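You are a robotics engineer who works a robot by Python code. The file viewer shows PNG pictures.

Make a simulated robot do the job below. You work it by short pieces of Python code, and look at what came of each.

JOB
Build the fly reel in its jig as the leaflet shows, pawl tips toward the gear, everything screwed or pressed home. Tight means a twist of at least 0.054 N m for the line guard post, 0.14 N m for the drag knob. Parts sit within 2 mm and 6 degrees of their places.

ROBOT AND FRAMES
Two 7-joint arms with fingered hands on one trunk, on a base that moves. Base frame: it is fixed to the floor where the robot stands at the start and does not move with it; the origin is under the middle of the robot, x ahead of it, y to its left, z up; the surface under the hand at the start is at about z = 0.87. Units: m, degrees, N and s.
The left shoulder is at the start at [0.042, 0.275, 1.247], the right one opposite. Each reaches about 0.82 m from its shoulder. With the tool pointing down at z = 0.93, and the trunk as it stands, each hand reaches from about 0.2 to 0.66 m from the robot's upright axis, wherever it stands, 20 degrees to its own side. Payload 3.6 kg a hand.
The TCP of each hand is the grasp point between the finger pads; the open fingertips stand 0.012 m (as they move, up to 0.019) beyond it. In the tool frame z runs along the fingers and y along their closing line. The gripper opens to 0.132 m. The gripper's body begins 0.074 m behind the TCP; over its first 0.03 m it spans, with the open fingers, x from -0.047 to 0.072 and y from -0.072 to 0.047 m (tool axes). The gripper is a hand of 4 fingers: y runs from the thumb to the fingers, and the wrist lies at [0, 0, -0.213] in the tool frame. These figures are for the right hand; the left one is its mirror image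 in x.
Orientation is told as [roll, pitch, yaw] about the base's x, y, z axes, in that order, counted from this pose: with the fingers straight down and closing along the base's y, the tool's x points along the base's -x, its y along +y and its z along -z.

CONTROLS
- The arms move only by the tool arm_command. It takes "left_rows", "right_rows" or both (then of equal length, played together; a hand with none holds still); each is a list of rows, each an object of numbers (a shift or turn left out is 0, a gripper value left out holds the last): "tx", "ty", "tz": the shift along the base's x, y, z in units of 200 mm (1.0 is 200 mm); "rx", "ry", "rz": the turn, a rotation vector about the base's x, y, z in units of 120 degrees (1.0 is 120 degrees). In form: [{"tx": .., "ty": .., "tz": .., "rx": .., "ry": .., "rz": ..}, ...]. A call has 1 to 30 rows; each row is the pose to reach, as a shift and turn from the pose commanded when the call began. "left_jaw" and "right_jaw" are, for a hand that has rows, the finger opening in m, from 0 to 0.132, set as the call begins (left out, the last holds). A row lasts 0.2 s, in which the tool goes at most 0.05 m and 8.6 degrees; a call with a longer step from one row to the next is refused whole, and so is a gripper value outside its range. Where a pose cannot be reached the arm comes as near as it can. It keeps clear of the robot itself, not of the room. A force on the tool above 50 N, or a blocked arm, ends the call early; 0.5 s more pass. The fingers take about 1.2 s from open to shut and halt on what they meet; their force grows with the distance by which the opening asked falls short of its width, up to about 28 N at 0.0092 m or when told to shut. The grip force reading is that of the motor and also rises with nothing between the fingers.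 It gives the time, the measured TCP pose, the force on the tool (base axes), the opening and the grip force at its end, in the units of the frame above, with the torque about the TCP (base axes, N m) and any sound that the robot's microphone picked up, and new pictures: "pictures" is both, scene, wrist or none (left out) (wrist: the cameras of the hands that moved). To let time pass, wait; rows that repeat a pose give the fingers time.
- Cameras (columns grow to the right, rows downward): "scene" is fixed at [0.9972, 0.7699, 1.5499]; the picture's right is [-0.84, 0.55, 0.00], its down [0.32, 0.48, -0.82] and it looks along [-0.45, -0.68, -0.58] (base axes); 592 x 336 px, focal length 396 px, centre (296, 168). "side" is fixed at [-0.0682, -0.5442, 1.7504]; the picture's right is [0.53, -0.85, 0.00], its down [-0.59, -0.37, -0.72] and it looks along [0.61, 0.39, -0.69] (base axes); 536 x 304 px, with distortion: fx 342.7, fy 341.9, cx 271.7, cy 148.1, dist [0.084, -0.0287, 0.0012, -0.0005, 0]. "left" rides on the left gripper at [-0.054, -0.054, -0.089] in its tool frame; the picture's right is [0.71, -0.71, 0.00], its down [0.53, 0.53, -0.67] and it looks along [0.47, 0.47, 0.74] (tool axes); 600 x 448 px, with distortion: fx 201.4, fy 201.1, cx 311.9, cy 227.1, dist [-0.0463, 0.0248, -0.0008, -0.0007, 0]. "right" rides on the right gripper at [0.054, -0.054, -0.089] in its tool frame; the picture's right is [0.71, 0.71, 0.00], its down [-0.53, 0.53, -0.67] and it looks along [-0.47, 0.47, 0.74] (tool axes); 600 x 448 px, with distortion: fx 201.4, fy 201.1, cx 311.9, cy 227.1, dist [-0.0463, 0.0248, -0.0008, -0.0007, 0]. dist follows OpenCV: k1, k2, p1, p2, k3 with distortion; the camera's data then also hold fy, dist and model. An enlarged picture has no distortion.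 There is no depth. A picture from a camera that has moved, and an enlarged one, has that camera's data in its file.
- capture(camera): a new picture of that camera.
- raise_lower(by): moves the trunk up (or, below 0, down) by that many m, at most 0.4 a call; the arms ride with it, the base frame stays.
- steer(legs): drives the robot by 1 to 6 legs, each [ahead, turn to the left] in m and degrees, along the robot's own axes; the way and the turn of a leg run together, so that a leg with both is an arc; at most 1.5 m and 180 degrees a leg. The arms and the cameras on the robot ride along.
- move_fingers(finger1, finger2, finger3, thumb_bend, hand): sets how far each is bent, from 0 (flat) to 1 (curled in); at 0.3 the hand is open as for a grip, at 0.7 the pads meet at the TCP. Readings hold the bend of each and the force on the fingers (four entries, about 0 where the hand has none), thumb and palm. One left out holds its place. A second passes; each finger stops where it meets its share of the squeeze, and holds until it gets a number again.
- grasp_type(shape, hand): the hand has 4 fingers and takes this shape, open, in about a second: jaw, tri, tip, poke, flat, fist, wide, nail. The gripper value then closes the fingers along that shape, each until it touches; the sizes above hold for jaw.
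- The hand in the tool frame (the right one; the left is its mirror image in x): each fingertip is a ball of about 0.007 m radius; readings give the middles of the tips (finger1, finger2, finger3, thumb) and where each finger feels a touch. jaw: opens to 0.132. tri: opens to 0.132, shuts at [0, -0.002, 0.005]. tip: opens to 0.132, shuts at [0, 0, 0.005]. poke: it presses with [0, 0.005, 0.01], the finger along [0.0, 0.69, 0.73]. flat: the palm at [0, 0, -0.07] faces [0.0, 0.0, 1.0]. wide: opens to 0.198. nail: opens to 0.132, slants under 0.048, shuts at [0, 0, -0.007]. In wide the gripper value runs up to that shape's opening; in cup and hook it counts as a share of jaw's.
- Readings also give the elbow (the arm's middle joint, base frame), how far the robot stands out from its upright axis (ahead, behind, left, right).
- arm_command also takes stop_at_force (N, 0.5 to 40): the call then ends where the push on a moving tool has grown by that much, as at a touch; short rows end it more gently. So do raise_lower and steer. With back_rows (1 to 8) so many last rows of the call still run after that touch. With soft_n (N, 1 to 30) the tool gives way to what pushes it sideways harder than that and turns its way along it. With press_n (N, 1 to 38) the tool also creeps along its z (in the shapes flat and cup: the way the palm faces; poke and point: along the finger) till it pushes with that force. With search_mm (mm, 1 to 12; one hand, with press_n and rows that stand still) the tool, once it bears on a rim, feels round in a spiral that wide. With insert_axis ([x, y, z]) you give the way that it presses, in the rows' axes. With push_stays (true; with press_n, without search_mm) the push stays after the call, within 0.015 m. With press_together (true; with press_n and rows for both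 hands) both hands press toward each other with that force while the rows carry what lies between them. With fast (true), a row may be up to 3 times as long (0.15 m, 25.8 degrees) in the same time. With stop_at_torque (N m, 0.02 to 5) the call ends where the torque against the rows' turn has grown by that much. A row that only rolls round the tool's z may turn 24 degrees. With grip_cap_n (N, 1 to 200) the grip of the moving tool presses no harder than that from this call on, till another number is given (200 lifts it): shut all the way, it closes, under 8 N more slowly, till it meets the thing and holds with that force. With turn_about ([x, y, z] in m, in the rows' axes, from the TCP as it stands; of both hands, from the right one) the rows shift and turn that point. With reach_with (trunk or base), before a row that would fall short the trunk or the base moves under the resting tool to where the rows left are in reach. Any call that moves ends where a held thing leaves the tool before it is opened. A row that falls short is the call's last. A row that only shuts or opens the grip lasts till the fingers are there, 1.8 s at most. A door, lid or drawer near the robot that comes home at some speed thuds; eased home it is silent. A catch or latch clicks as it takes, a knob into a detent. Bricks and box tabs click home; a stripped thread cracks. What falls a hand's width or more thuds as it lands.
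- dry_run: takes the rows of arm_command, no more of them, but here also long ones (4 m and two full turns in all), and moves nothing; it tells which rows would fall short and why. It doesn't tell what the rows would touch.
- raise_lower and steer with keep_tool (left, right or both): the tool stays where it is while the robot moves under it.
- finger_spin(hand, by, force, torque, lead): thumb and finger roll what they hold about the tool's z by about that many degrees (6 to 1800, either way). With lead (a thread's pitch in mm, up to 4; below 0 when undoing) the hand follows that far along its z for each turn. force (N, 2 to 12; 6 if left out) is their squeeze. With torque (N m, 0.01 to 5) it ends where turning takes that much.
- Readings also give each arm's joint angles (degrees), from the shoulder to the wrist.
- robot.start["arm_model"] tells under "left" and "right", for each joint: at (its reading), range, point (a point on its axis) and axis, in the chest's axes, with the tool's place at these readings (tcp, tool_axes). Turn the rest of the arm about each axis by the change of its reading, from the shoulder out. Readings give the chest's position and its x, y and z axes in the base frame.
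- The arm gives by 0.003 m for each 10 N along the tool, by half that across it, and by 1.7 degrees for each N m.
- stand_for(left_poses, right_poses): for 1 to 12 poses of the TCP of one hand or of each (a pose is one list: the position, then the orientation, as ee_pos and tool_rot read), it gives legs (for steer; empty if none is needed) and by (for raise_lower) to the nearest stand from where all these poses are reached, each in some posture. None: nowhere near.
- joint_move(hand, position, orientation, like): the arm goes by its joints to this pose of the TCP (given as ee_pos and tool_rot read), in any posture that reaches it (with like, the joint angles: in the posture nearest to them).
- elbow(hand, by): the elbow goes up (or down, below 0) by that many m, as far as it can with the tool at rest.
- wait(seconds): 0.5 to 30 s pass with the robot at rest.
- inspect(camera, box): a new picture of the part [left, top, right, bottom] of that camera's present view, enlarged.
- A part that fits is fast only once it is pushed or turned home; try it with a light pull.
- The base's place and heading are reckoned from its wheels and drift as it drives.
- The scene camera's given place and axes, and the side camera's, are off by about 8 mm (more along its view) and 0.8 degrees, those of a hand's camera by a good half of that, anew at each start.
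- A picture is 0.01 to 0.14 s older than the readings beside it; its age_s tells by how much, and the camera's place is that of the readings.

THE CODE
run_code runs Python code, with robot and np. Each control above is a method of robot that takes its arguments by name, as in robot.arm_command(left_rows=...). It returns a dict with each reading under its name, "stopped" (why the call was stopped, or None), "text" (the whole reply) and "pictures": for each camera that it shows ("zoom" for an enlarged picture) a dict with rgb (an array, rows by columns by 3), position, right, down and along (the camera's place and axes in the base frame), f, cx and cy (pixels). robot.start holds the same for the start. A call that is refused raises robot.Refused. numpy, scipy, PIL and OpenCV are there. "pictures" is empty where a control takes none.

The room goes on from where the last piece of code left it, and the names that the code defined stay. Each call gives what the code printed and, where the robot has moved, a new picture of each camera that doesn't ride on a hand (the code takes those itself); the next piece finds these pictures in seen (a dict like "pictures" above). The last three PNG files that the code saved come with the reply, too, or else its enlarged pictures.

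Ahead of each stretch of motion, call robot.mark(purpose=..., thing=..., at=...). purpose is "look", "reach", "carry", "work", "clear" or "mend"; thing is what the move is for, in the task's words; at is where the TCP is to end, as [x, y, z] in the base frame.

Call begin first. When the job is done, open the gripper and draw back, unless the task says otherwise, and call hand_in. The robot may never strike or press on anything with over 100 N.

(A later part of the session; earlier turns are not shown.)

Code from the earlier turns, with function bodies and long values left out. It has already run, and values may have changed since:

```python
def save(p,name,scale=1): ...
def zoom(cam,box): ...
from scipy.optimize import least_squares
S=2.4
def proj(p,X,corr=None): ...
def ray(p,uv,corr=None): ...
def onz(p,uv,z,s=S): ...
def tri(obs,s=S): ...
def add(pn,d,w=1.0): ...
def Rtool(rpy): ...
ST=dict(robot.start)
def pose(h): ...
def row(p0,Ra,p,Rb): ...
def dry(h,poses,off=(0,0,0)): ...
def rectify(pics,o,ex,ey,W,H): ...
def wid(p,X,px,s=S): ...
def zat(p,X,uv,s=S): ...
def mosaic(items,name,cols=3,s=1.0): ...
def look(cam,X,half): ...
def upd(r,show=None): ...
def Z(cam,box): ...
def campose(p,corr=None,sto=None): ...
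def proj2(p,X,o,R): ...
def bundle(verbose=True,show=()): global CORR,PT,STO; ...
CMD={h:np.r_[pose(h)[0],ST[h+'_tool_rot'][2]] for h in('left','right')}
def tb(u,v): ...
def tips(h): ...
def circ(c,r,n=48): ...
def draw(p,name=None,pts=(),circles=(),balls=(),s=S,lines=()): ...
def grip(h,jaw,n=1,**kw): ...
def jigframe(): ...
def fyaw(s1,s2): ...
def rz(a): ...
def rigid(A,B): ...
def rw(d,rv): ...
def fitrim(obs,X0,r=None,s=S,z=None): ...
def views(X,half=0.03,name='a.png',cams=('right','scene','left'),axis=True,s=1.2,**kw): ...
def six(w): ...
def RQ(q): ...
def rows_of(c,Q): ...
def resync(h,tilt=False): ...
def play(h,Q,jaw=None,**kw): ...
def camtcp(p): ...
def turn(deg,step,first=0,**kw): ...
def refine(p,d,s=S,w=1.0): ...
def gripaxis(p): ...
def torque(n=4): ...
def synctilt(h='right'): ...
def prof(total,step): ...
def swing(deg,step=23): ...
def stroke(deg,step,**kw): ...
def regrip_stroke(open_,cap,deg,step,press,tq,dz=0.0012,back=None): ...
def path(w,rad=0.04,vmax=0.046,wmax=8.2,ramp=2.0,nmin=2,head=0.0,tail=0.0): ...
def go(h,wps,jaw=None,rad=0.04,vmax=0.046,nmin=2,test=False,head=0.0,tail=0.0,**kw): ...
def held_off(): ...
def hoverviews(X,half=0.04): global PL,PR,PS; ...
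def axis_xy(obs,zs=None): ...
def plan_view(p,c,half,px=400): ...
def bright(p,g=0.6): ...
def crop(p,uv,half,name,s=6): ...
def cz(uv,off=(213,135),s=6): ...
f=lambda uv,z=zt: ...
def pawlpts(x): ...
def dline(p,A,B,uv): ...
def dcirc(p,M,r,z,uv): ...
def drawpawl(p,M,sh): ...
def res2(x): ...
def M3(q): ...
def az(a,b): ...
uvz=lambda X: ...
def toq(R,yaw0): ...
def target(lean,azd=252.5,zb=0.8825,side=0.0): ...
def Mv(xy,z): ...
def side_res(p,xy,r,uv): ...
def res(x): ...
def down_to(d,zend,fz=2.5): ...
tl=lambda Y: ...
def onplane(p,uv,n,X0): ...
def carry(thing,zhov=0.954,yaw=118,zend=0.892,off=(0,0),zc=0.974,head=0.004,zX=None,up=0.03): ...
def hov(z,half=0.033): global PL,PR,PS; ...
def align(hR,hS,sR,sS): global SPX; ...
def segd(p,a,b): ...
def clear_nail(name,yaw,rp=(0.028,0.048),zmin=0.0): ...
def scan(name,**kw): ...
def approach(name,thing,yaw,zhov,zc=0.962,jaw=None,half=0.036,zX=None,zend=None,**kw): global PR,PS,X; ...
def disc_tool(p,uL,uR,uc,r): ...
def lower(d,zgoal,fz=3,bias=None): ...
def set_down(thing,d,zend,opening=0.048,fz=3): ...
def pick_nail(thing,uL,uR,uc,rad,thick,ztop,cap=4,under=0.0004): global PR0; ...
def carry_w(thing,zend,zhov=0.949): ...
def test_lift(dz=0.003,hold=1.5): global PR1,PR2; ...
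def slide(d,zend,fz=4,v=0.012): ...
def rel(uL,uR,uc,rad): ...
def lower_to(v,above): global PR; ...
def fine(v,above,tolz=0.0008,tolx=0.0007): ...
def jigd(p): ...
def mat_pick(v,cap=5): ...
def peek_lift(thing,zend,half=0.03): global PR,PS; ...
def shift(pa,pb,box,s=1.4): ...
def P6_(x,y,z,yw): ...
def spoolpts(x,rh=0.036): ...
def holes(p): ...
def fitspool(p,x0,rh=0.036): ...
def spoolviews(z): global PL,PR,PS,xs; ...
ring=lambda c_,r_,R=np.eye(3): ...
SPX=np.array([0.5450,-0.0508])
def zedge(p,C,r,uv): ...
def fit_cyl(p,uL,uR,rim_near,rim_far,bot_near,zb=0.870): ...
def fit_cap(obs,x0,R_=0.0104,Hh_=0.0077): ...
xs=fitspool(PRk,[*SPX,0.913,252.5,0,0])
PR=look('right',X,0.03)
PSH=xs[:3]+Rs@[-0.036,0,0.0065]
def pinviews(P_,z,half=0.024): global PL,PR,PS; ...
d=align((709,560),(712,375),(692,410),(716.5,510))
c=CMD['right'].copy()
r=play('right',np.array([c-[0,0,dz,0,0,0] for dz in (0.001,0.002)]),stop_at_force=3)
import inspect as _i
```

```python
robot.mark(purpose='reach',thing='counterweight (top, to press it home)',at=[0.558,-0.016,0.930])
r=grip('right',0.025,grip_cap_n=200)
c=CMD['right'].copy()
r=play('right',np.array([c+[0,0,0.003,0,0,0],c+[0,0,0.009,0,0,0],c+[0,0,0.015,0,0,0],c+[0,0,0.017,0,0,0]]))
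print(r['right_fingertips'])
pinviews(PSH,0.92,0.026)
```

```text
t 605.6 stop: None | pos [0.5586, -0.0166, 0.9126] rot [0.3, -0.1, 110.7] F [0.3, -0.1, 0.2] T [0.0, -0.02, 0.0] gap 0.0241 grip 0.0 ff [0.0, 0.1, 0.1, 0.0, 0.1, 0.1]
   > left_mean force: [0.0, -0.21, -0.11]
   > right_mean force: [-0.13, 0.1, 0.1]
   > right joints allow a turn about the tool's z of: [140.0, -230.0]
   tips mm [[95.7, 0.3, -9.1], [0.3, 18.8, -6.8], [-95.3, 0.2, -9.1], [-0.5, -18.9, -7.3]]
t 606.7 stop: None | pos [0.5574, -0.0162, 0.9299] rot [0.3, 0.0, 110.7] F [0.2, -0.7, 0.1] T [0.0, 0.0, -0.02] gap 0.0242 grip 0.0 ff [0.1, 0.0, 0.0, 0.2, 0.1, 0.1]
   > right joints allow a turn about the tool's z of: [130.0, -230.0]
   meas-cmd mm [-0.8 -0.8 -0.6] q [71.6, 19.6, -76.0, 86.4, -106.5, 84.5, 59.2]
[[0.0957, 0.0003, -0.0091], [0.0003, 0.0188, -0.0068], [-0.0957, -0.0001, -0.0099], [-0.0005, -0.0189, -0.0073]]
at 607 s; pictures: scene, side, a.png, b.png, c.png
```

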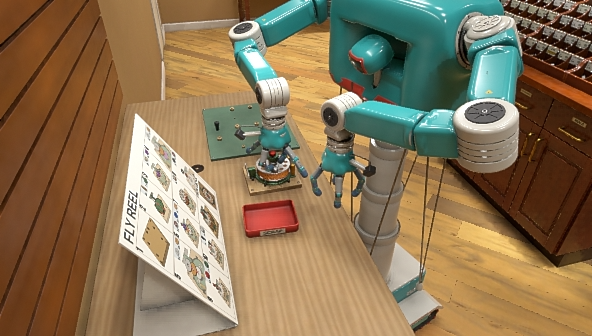

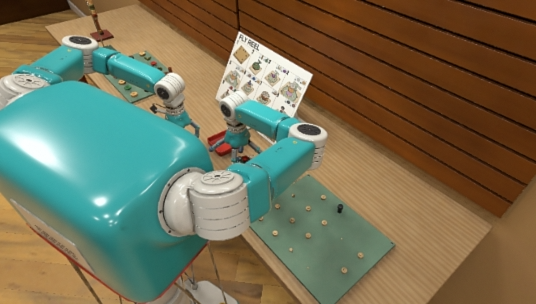

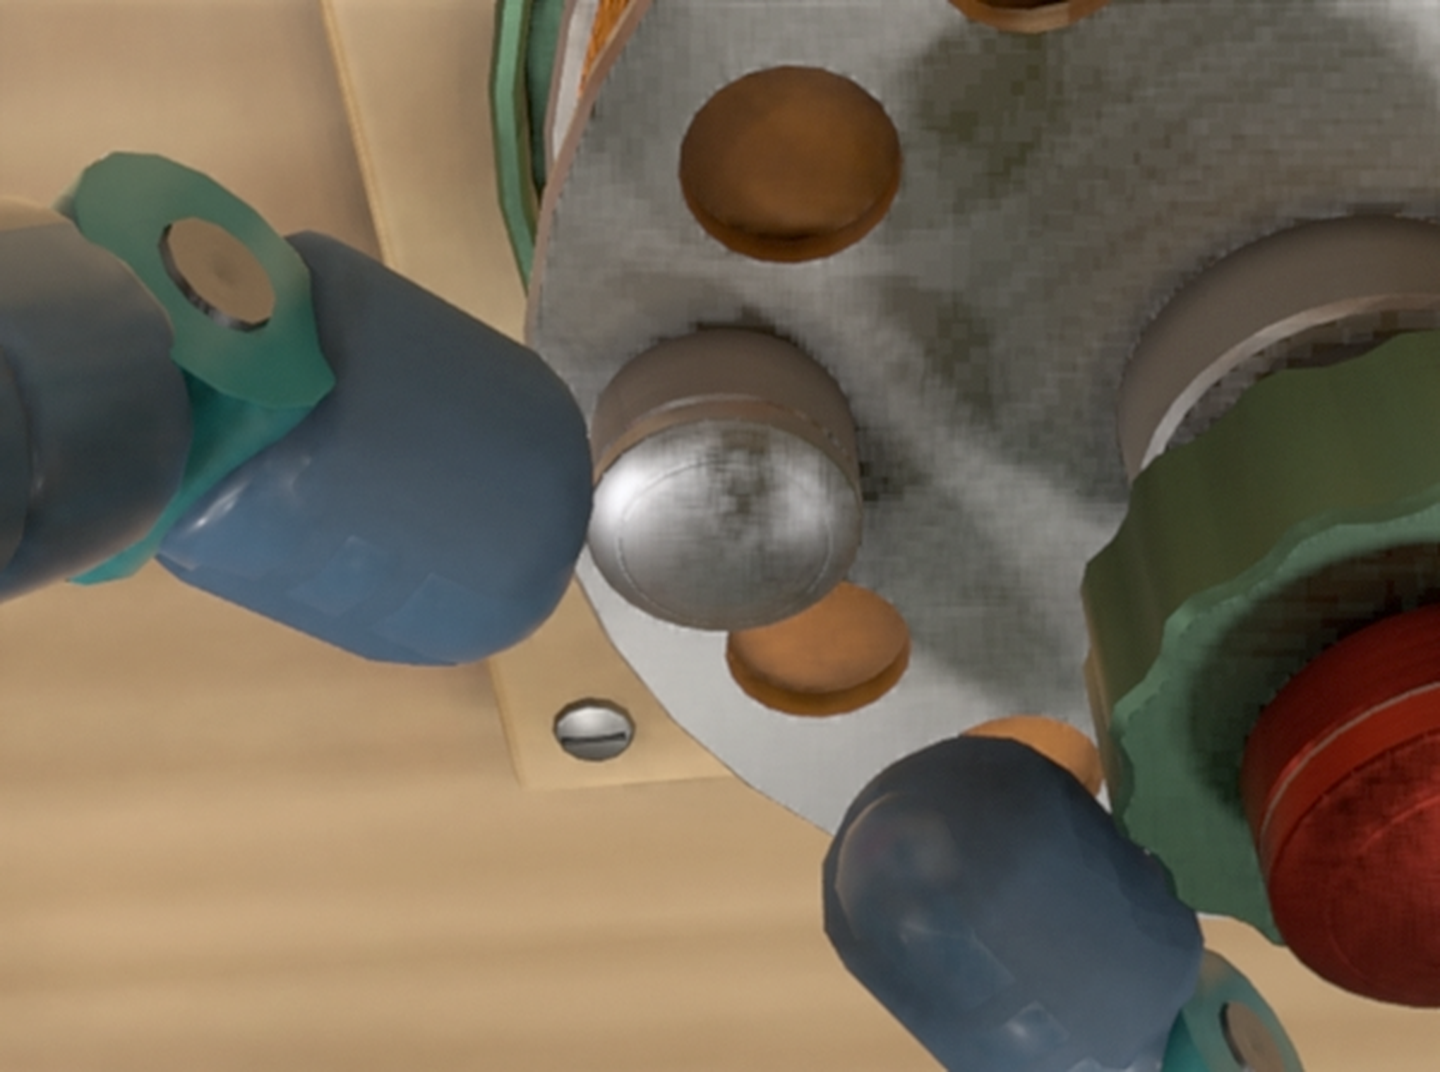

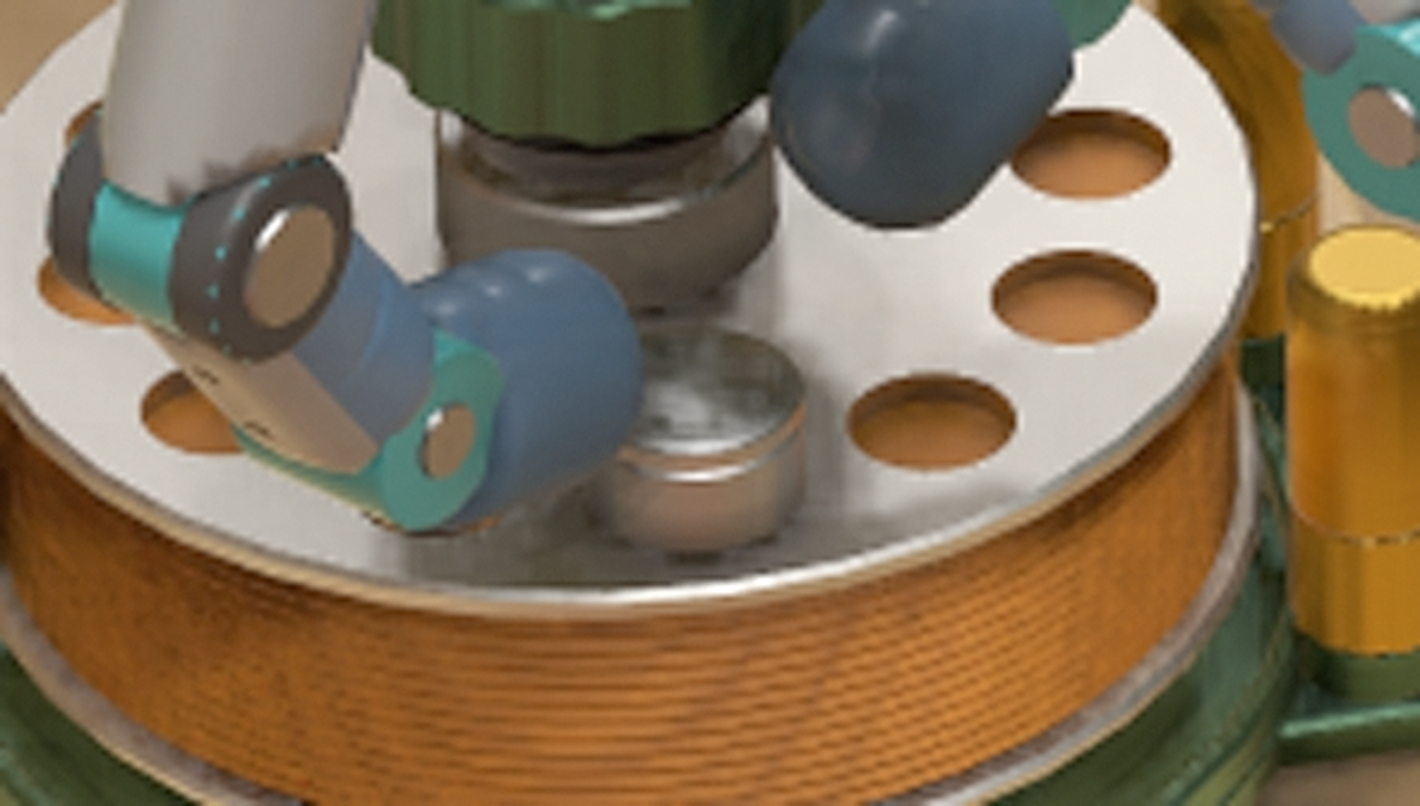

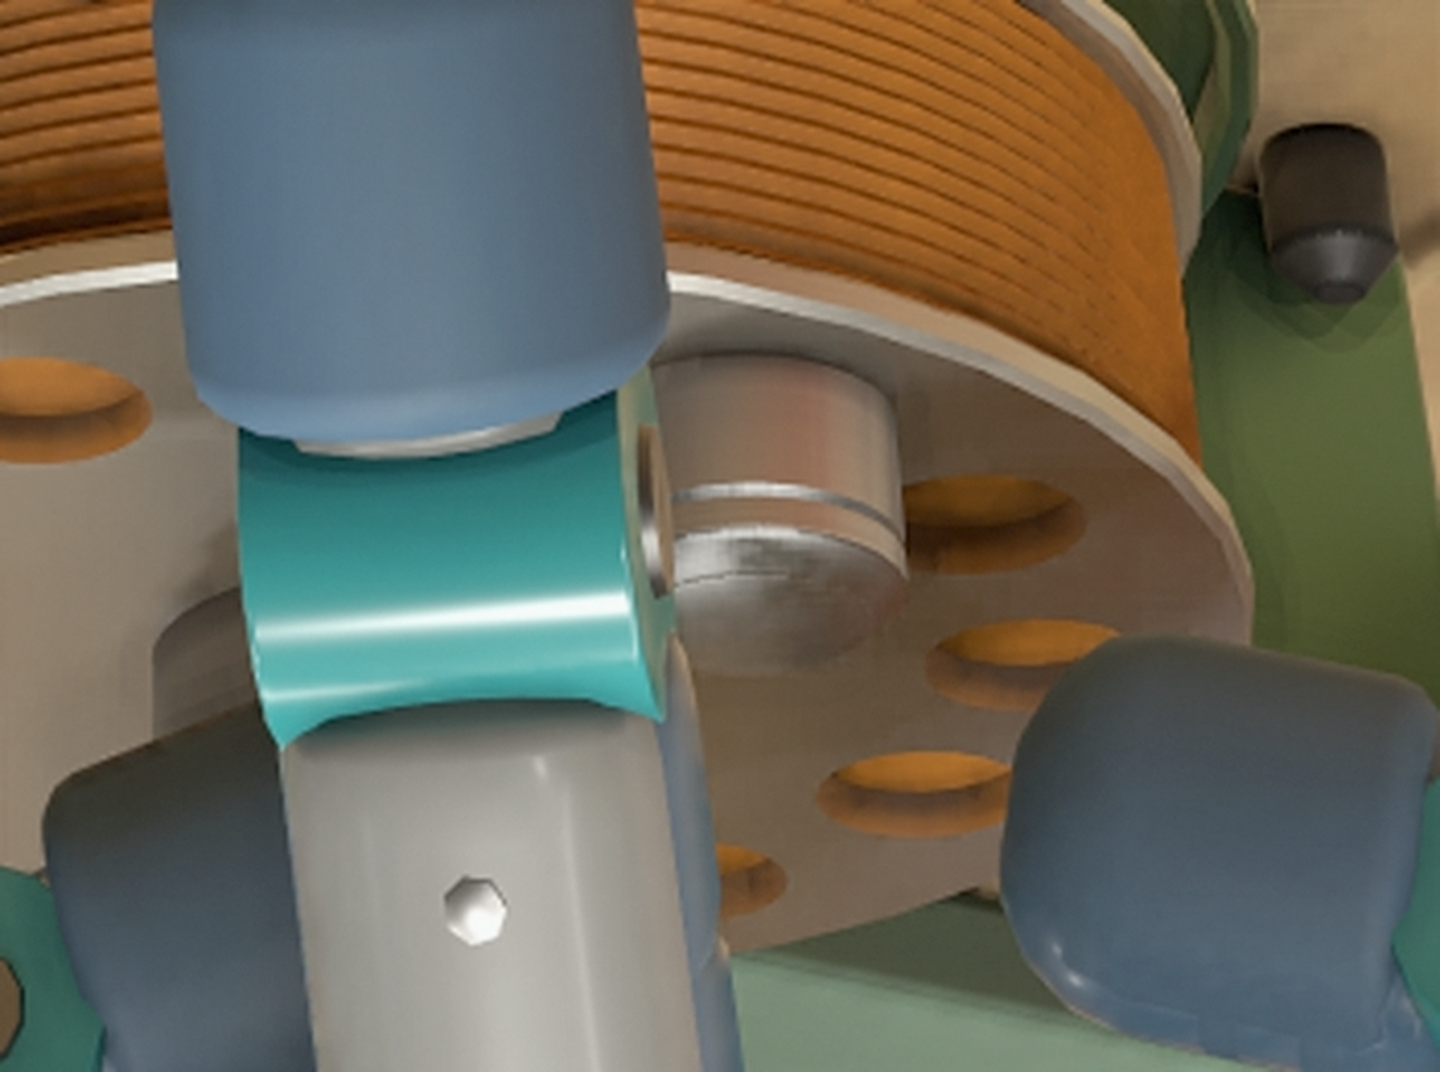

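```python
x=fit_cyl(PR,588,862,419,630,327,zb=0.915) if False else None
def fitcw(p,uL,uR,top_near,bot_near,C0,R=0.0081):
    def f(x):
        a=proj(p,ring(np.r_[x[:2],x[2]+0.0084],R))*S; b=proj(p,ring(np.r_[x[:2],x[2]],R))*S
        return [a[:,0].min()-uL,a[:,0].max()-uR,a[:,1].min()-top_near,b[:,1].min()-bot_near]
    s=least_squares(f,C0,x_scale=1e-3); print('cw',s.x.round(4),s.fun.round(1)); return s.x
xc=fitcw(PR,588,862,419,327,[*PSH,0.915])
print('grip axis',gripaxis(PR))
for z in (0.9235,0.925,0.9265): print(z,onz(PR,np.array([725,528])/S,z))
draw(PR,'a.png',pts=[np.r_[gripaxis(PR)[:2],0.925]],circles=[(np.r_[xc[:2],xc[2]],0.0081),(np.r_[xc[:2],xc[2]+0.0084],0.0081)]);
```

```text
cw [ 0.5576 -0.0167  0.9113  0.915 ] [-1.2  1.2 -3.7  3.9]
grip axis [ 0.5581 -0.0167  0.9294]
0.9235 [ 0.5875 -0.0067  0.9235]
0.925 [ 0.5882 -0.0074  0.925 ]
0.9265 [ 0.5889 -0.0081  0.9265]
at 607 s; pictures: a.png
```

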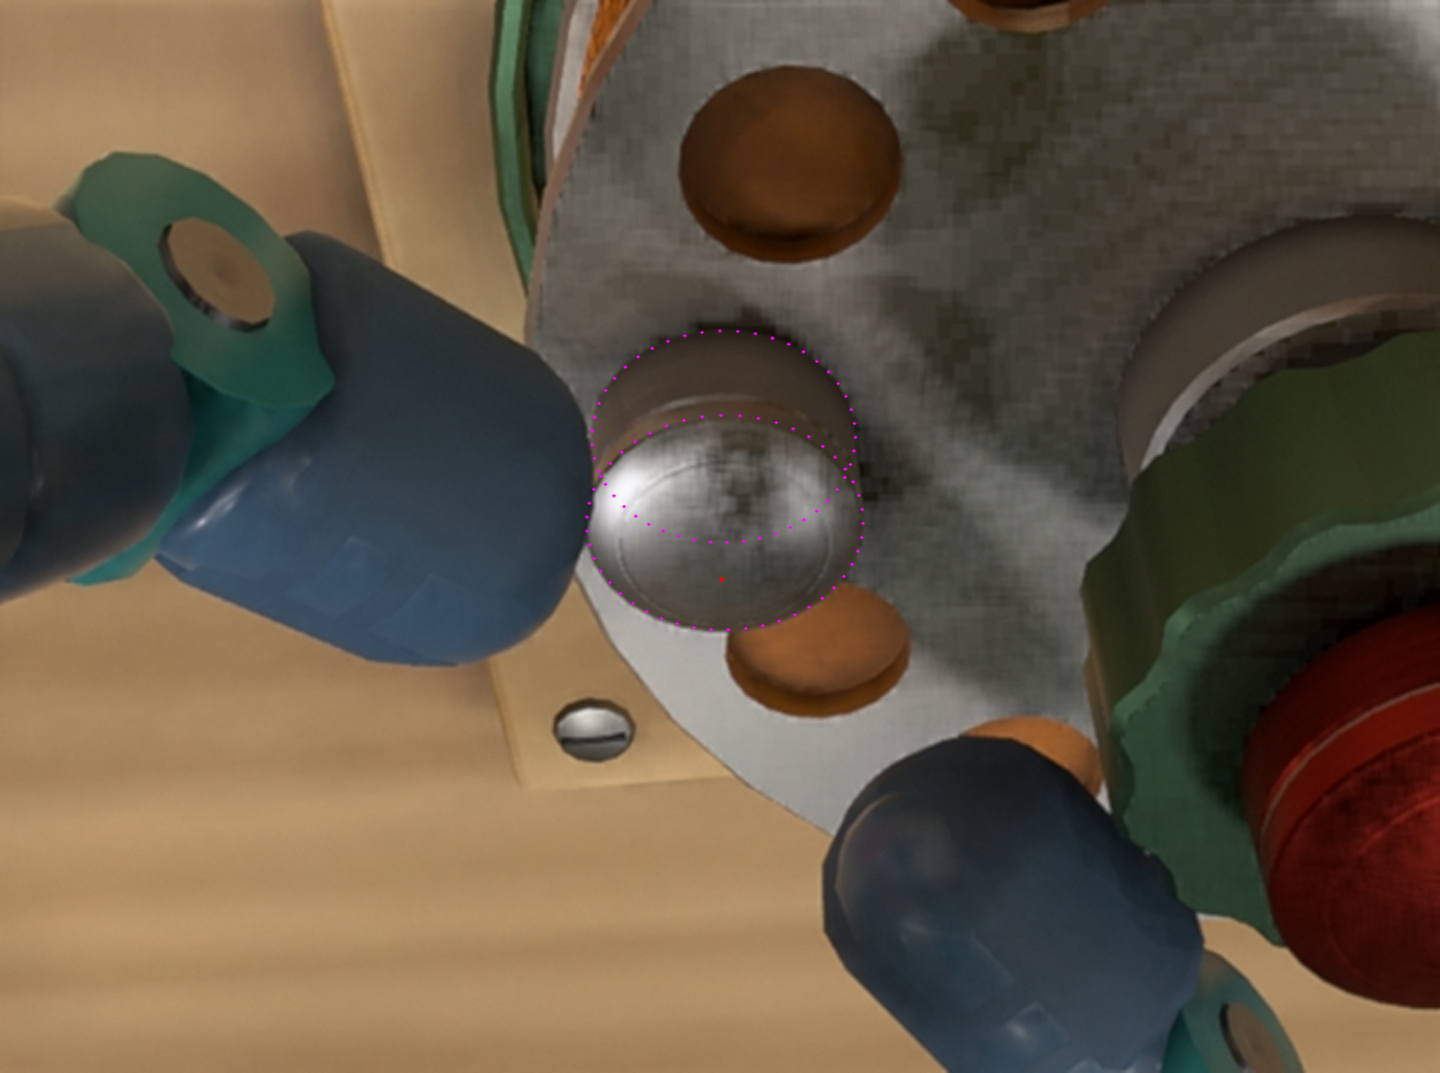

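```python
robot.mark(purpose='work',thing='counterweight',at=[0.5576,-0.0165,0.921])
r=grip('right',0.0,grip_cap_n=200)
t,R_=pose('right')
tips=t+np.array(r['right_fingertips'])@R_.T
print(tips.round(4)); print('r from spindle',(np.linalg.norm(tips[:,:2]-SPX,axis=1)*1000).round(1))
pinviews(PSH,0.92,0.026)
```

```text
t 608.2 stop: None | pos [0.5572, -0.0161, 0.9296] rot [0.4, -0.2, 110.8] F [0.5, -0.6, 0.7] T [-0.03, 0.01, -0.02] gap 0.0 grip 28.1 ff [0.0, 0.0, 0.0, 0.1, 0.0, 0.0]
   > left_mean force: [0.0, -0.09, 0.14]
   > right_mean force: [0.03, -0.2, -0.24]
   > right joints allow a turn about the tool's z of: [130.0, -230.0]
   tips mm [[91.9, -0.5, -6.4], [0.3, 4.5, -7.9], [-92.6, 0.1, -6.1], [0.5, -3.3, -8.9]]
[[ 0.5904 -0.1018  0.9357]
 [ 0.5532 -0.018   0.9375]
 [ 0.5243  0.0704  0.936 ]
 [ 0.5605 -0.0154  0.9385]]
r from spindle [ 68.3  33.8 123.   38.7]
at 608 s; pictures: scene, side, a.png, b.png, c.png
```

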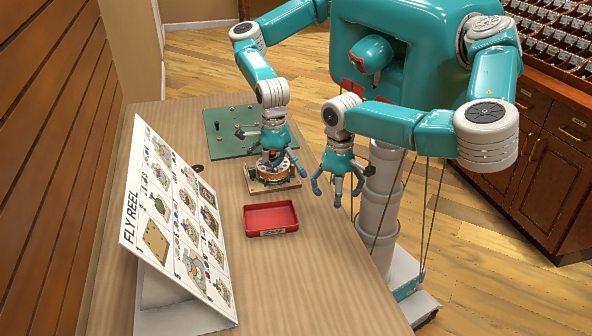

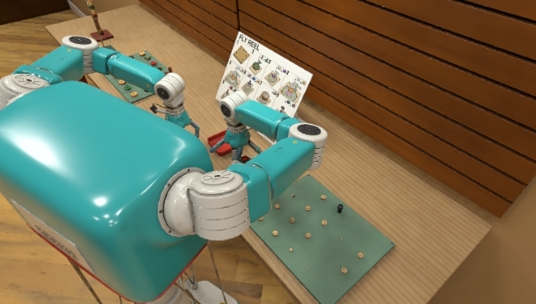

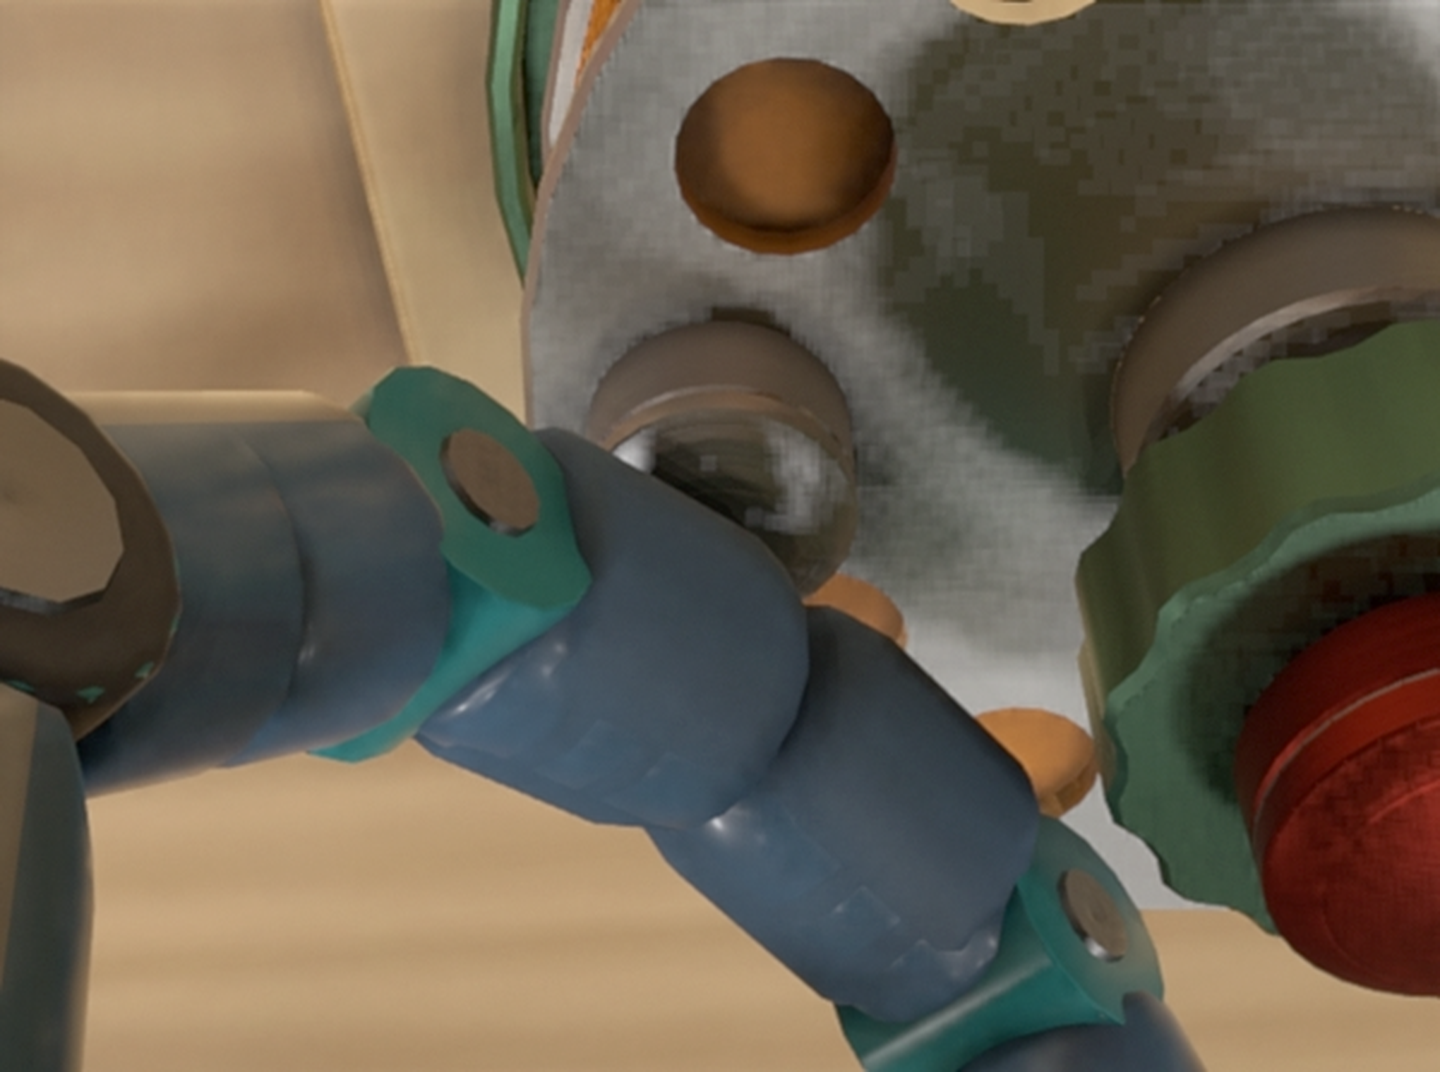

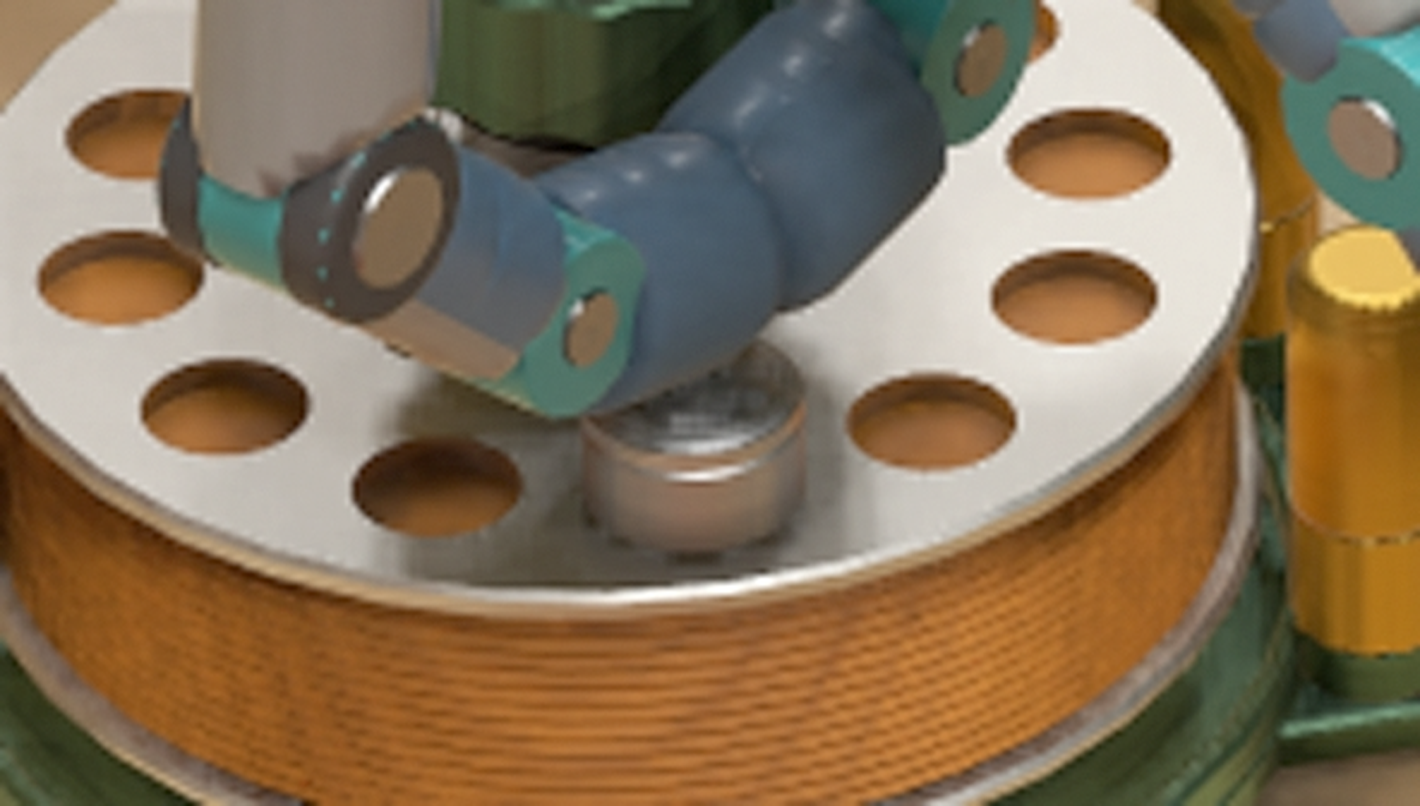

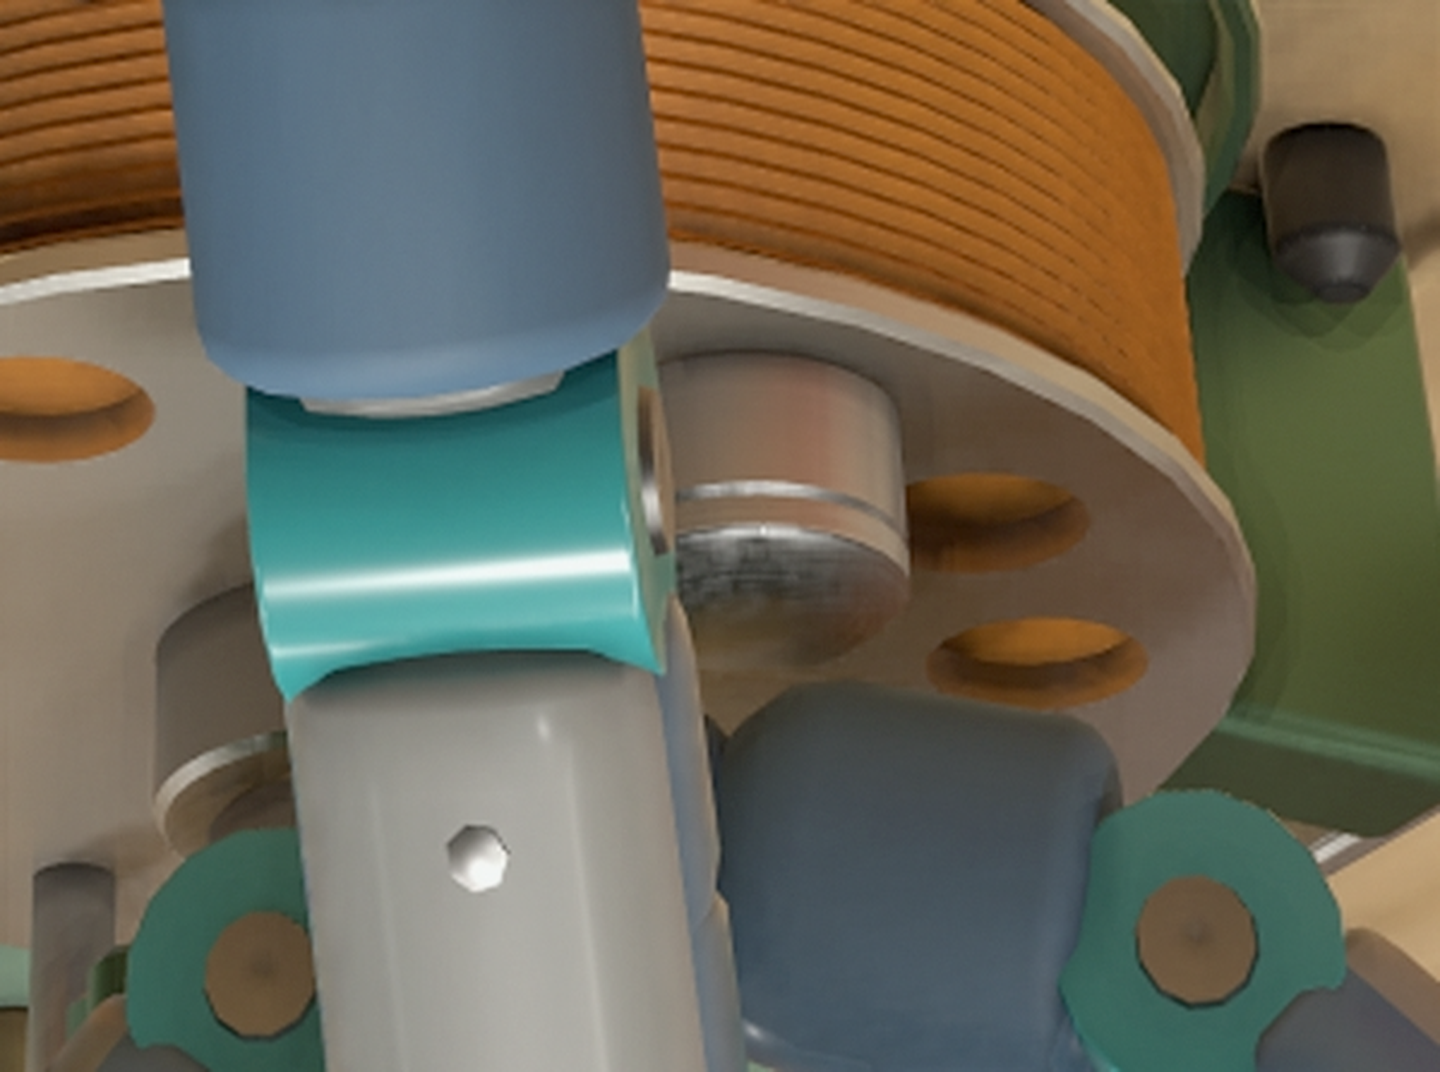

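```python
c=CMD['right'].copy()
r=play('right',np.array([c+[0,0,-0.003,0,0,0],c+[0,0,-0.006,0,0,0],c+[0,0,-0.009,0,0,0],c+[0,0,-0.012,0,0,0]]),stop_at_force=2)
r=upd(robot.arm_command(right_rows=[{'tx':0.0}]*7,press_n=15),'right'); resync('right')
print(r['right_fingertips'])
pinviews(PSH,0.92,0.026)
```

```text
t 609.7 stop: stopped in row 4 (right hand): the force on the tool changed by as much as was asked; the commanded pose now lies on the row's line, as far along as the tool got | pos [0.5571, -0.0163, 0.9205] rot [0.4, -0.2, 110.8] F [-0.6, 1.0, 1.1] T [0.01, -0.02, 0.01] gap 0.0 grip 28.2 ff [0.3, 0.0, 0.0, 0.0, 0.0, 0.1]
   > right joints allow a turn about the tool's z of: [140.0, -230.0]
   > heard: snap
   > stopped in row 4 (right hand): the force on the tool changed by as much as was asked; the commanded pose now lies on the row's line, as far along as the tool got
   meas-cmd mm [0. 0. 0.] q [71.0, 19.3, -76.6, 85.8, -107.1, 83.7, 58.8]
t 611.3 stop: None | pos [0.5599, -0.0151, 0.9188] rot [0.2, 0.0, 110.7] F [1.9, -0.7, 14.7] T [-0.06, 0.03, 0.03] gap 0.0 grip 28.1 ff [0.6, 0.0, 0.0, 0.0, 0.1, 0.0]
   > left_mean force: [0.07, -0.15, 0.12]
   > right_mean force: [1.22, -0.47, 12.04]
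   > right_touch: [[0.0707, 0.0043, 0.0043], -, -, -]
   > right joints allow a turn about the tool's z of: [140.0, -230.0]
[[0.0757, -0.0001, 0.0041], [0.0003, 0.0034, -0.0098], [-0.0755, -0.0004, 0.0039], [-0.0008, -0.0016, -0.0121]]
at 611 s; pictures: scene, side, a.png, b.png, c.png
```

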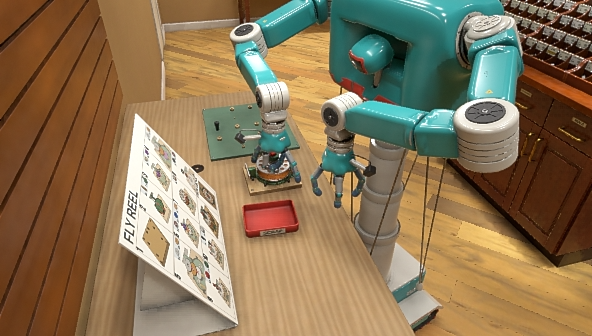

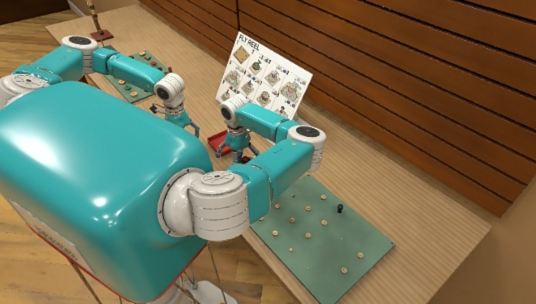

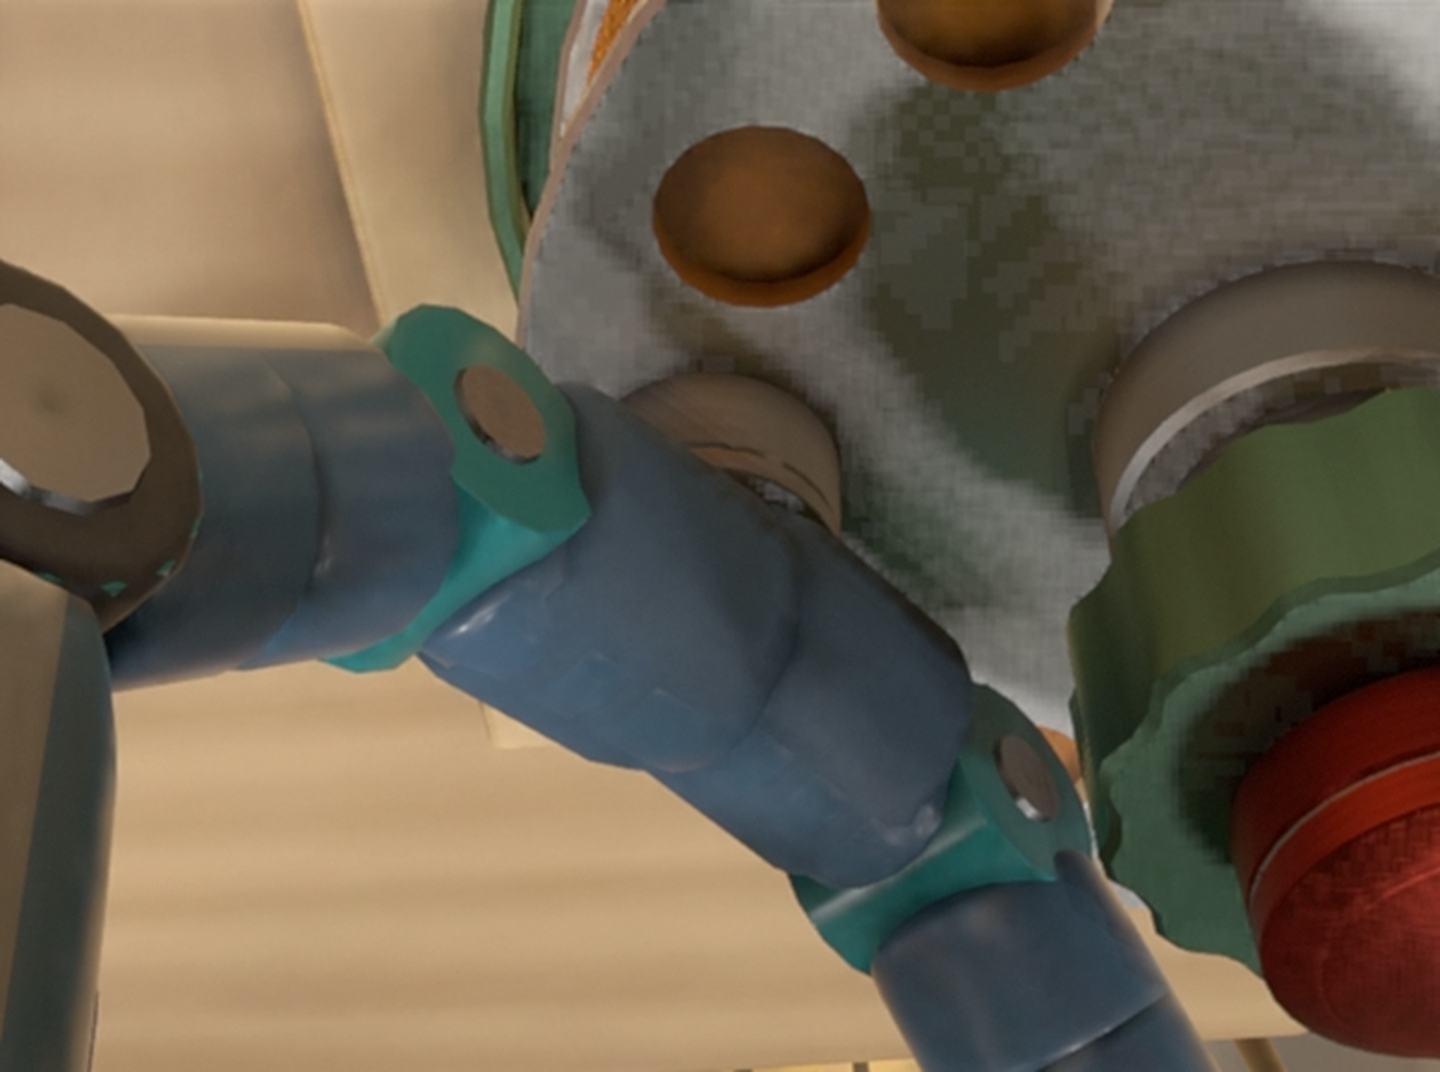

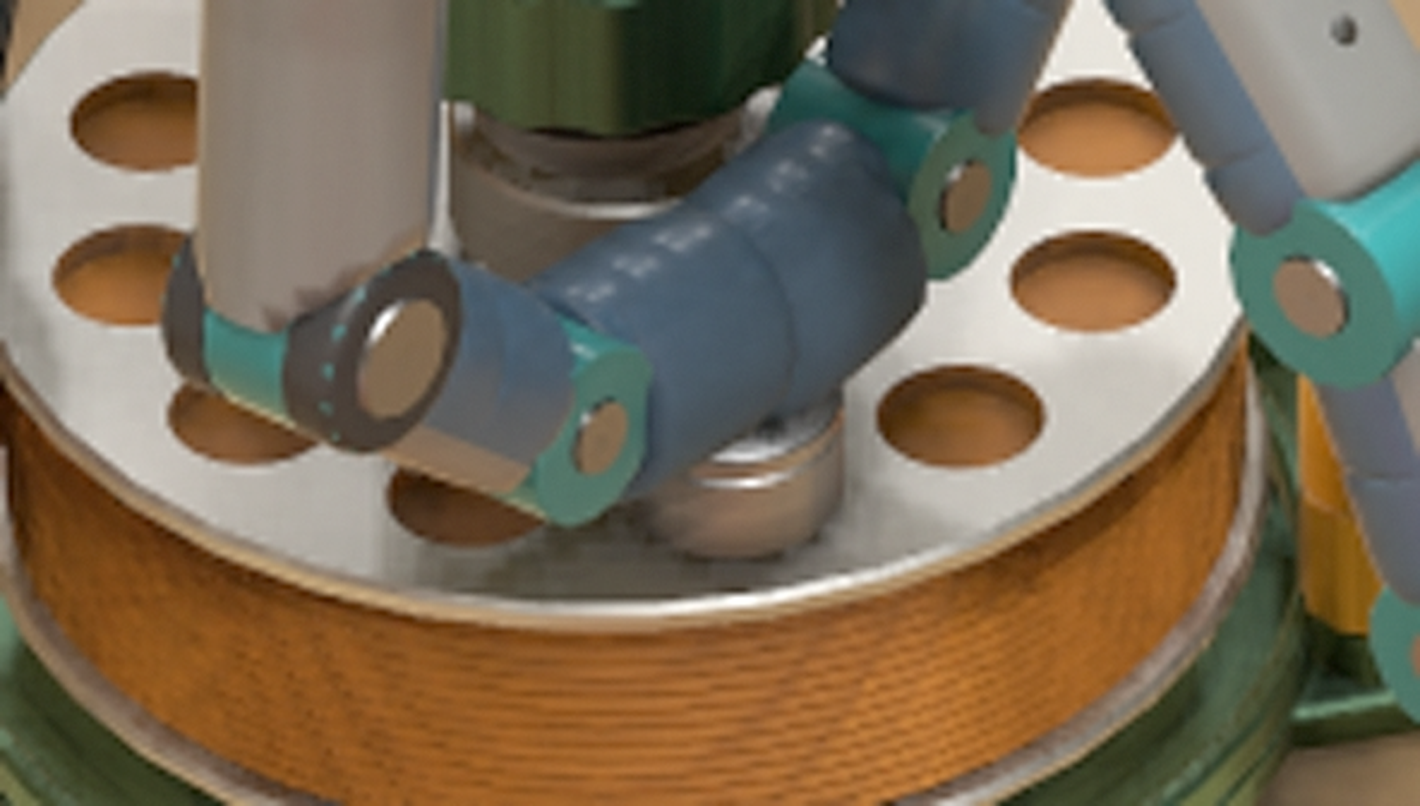

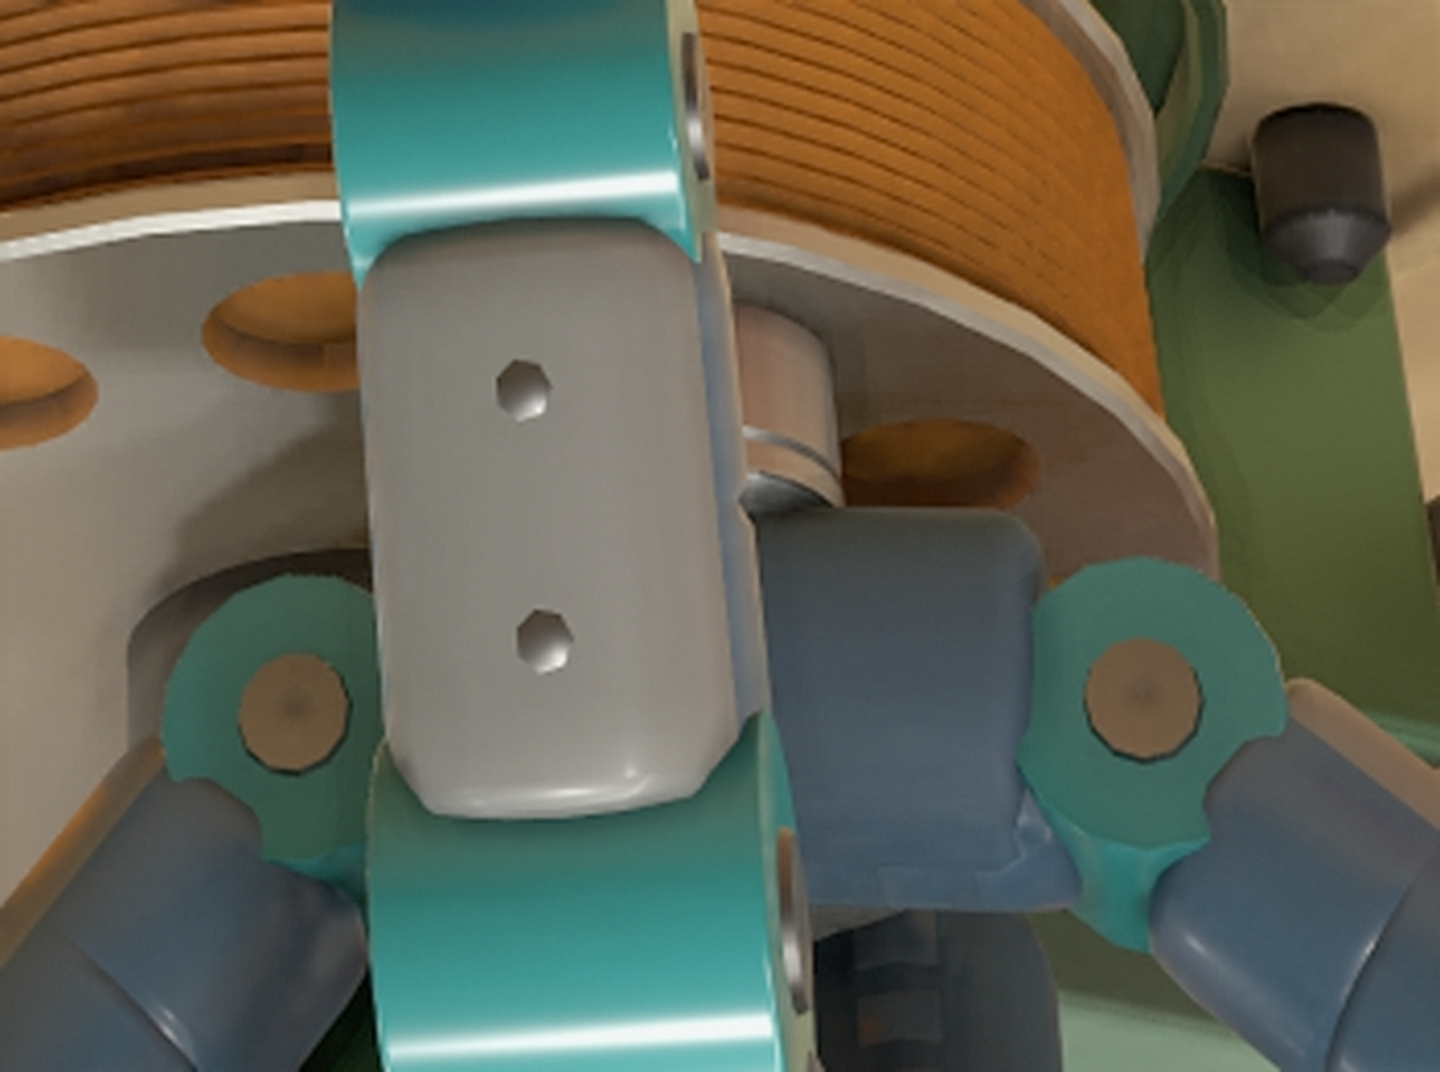

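```python
p=look('right',np.r_[SPX,0.912],0.07)
xs2=fitspool(p,[*SPX,0.913,252.5,0,0])
print('before',xs)
save(bright(p,0.8),'a.png',S)
p2=look('scene',np.r_[SPX,0.9],0.06); save(bright(p2,0.8),'b.png',S)
p3=look('left',np.r_[SPX,0.9],0.06); save(bright(p3,0.8),'c.png',S)
```

```text
n 4 rms 0.29 flange centre [ 0.5449 -0.0493  0.913 ] long pin az 252.0 tilt deg [-1.14  1.19]
before [  0.5458  -0.0503   0.9119 251.3631   0.0035   0.0037]
at 611 s; pictures: a.png, b.png, c.png
```

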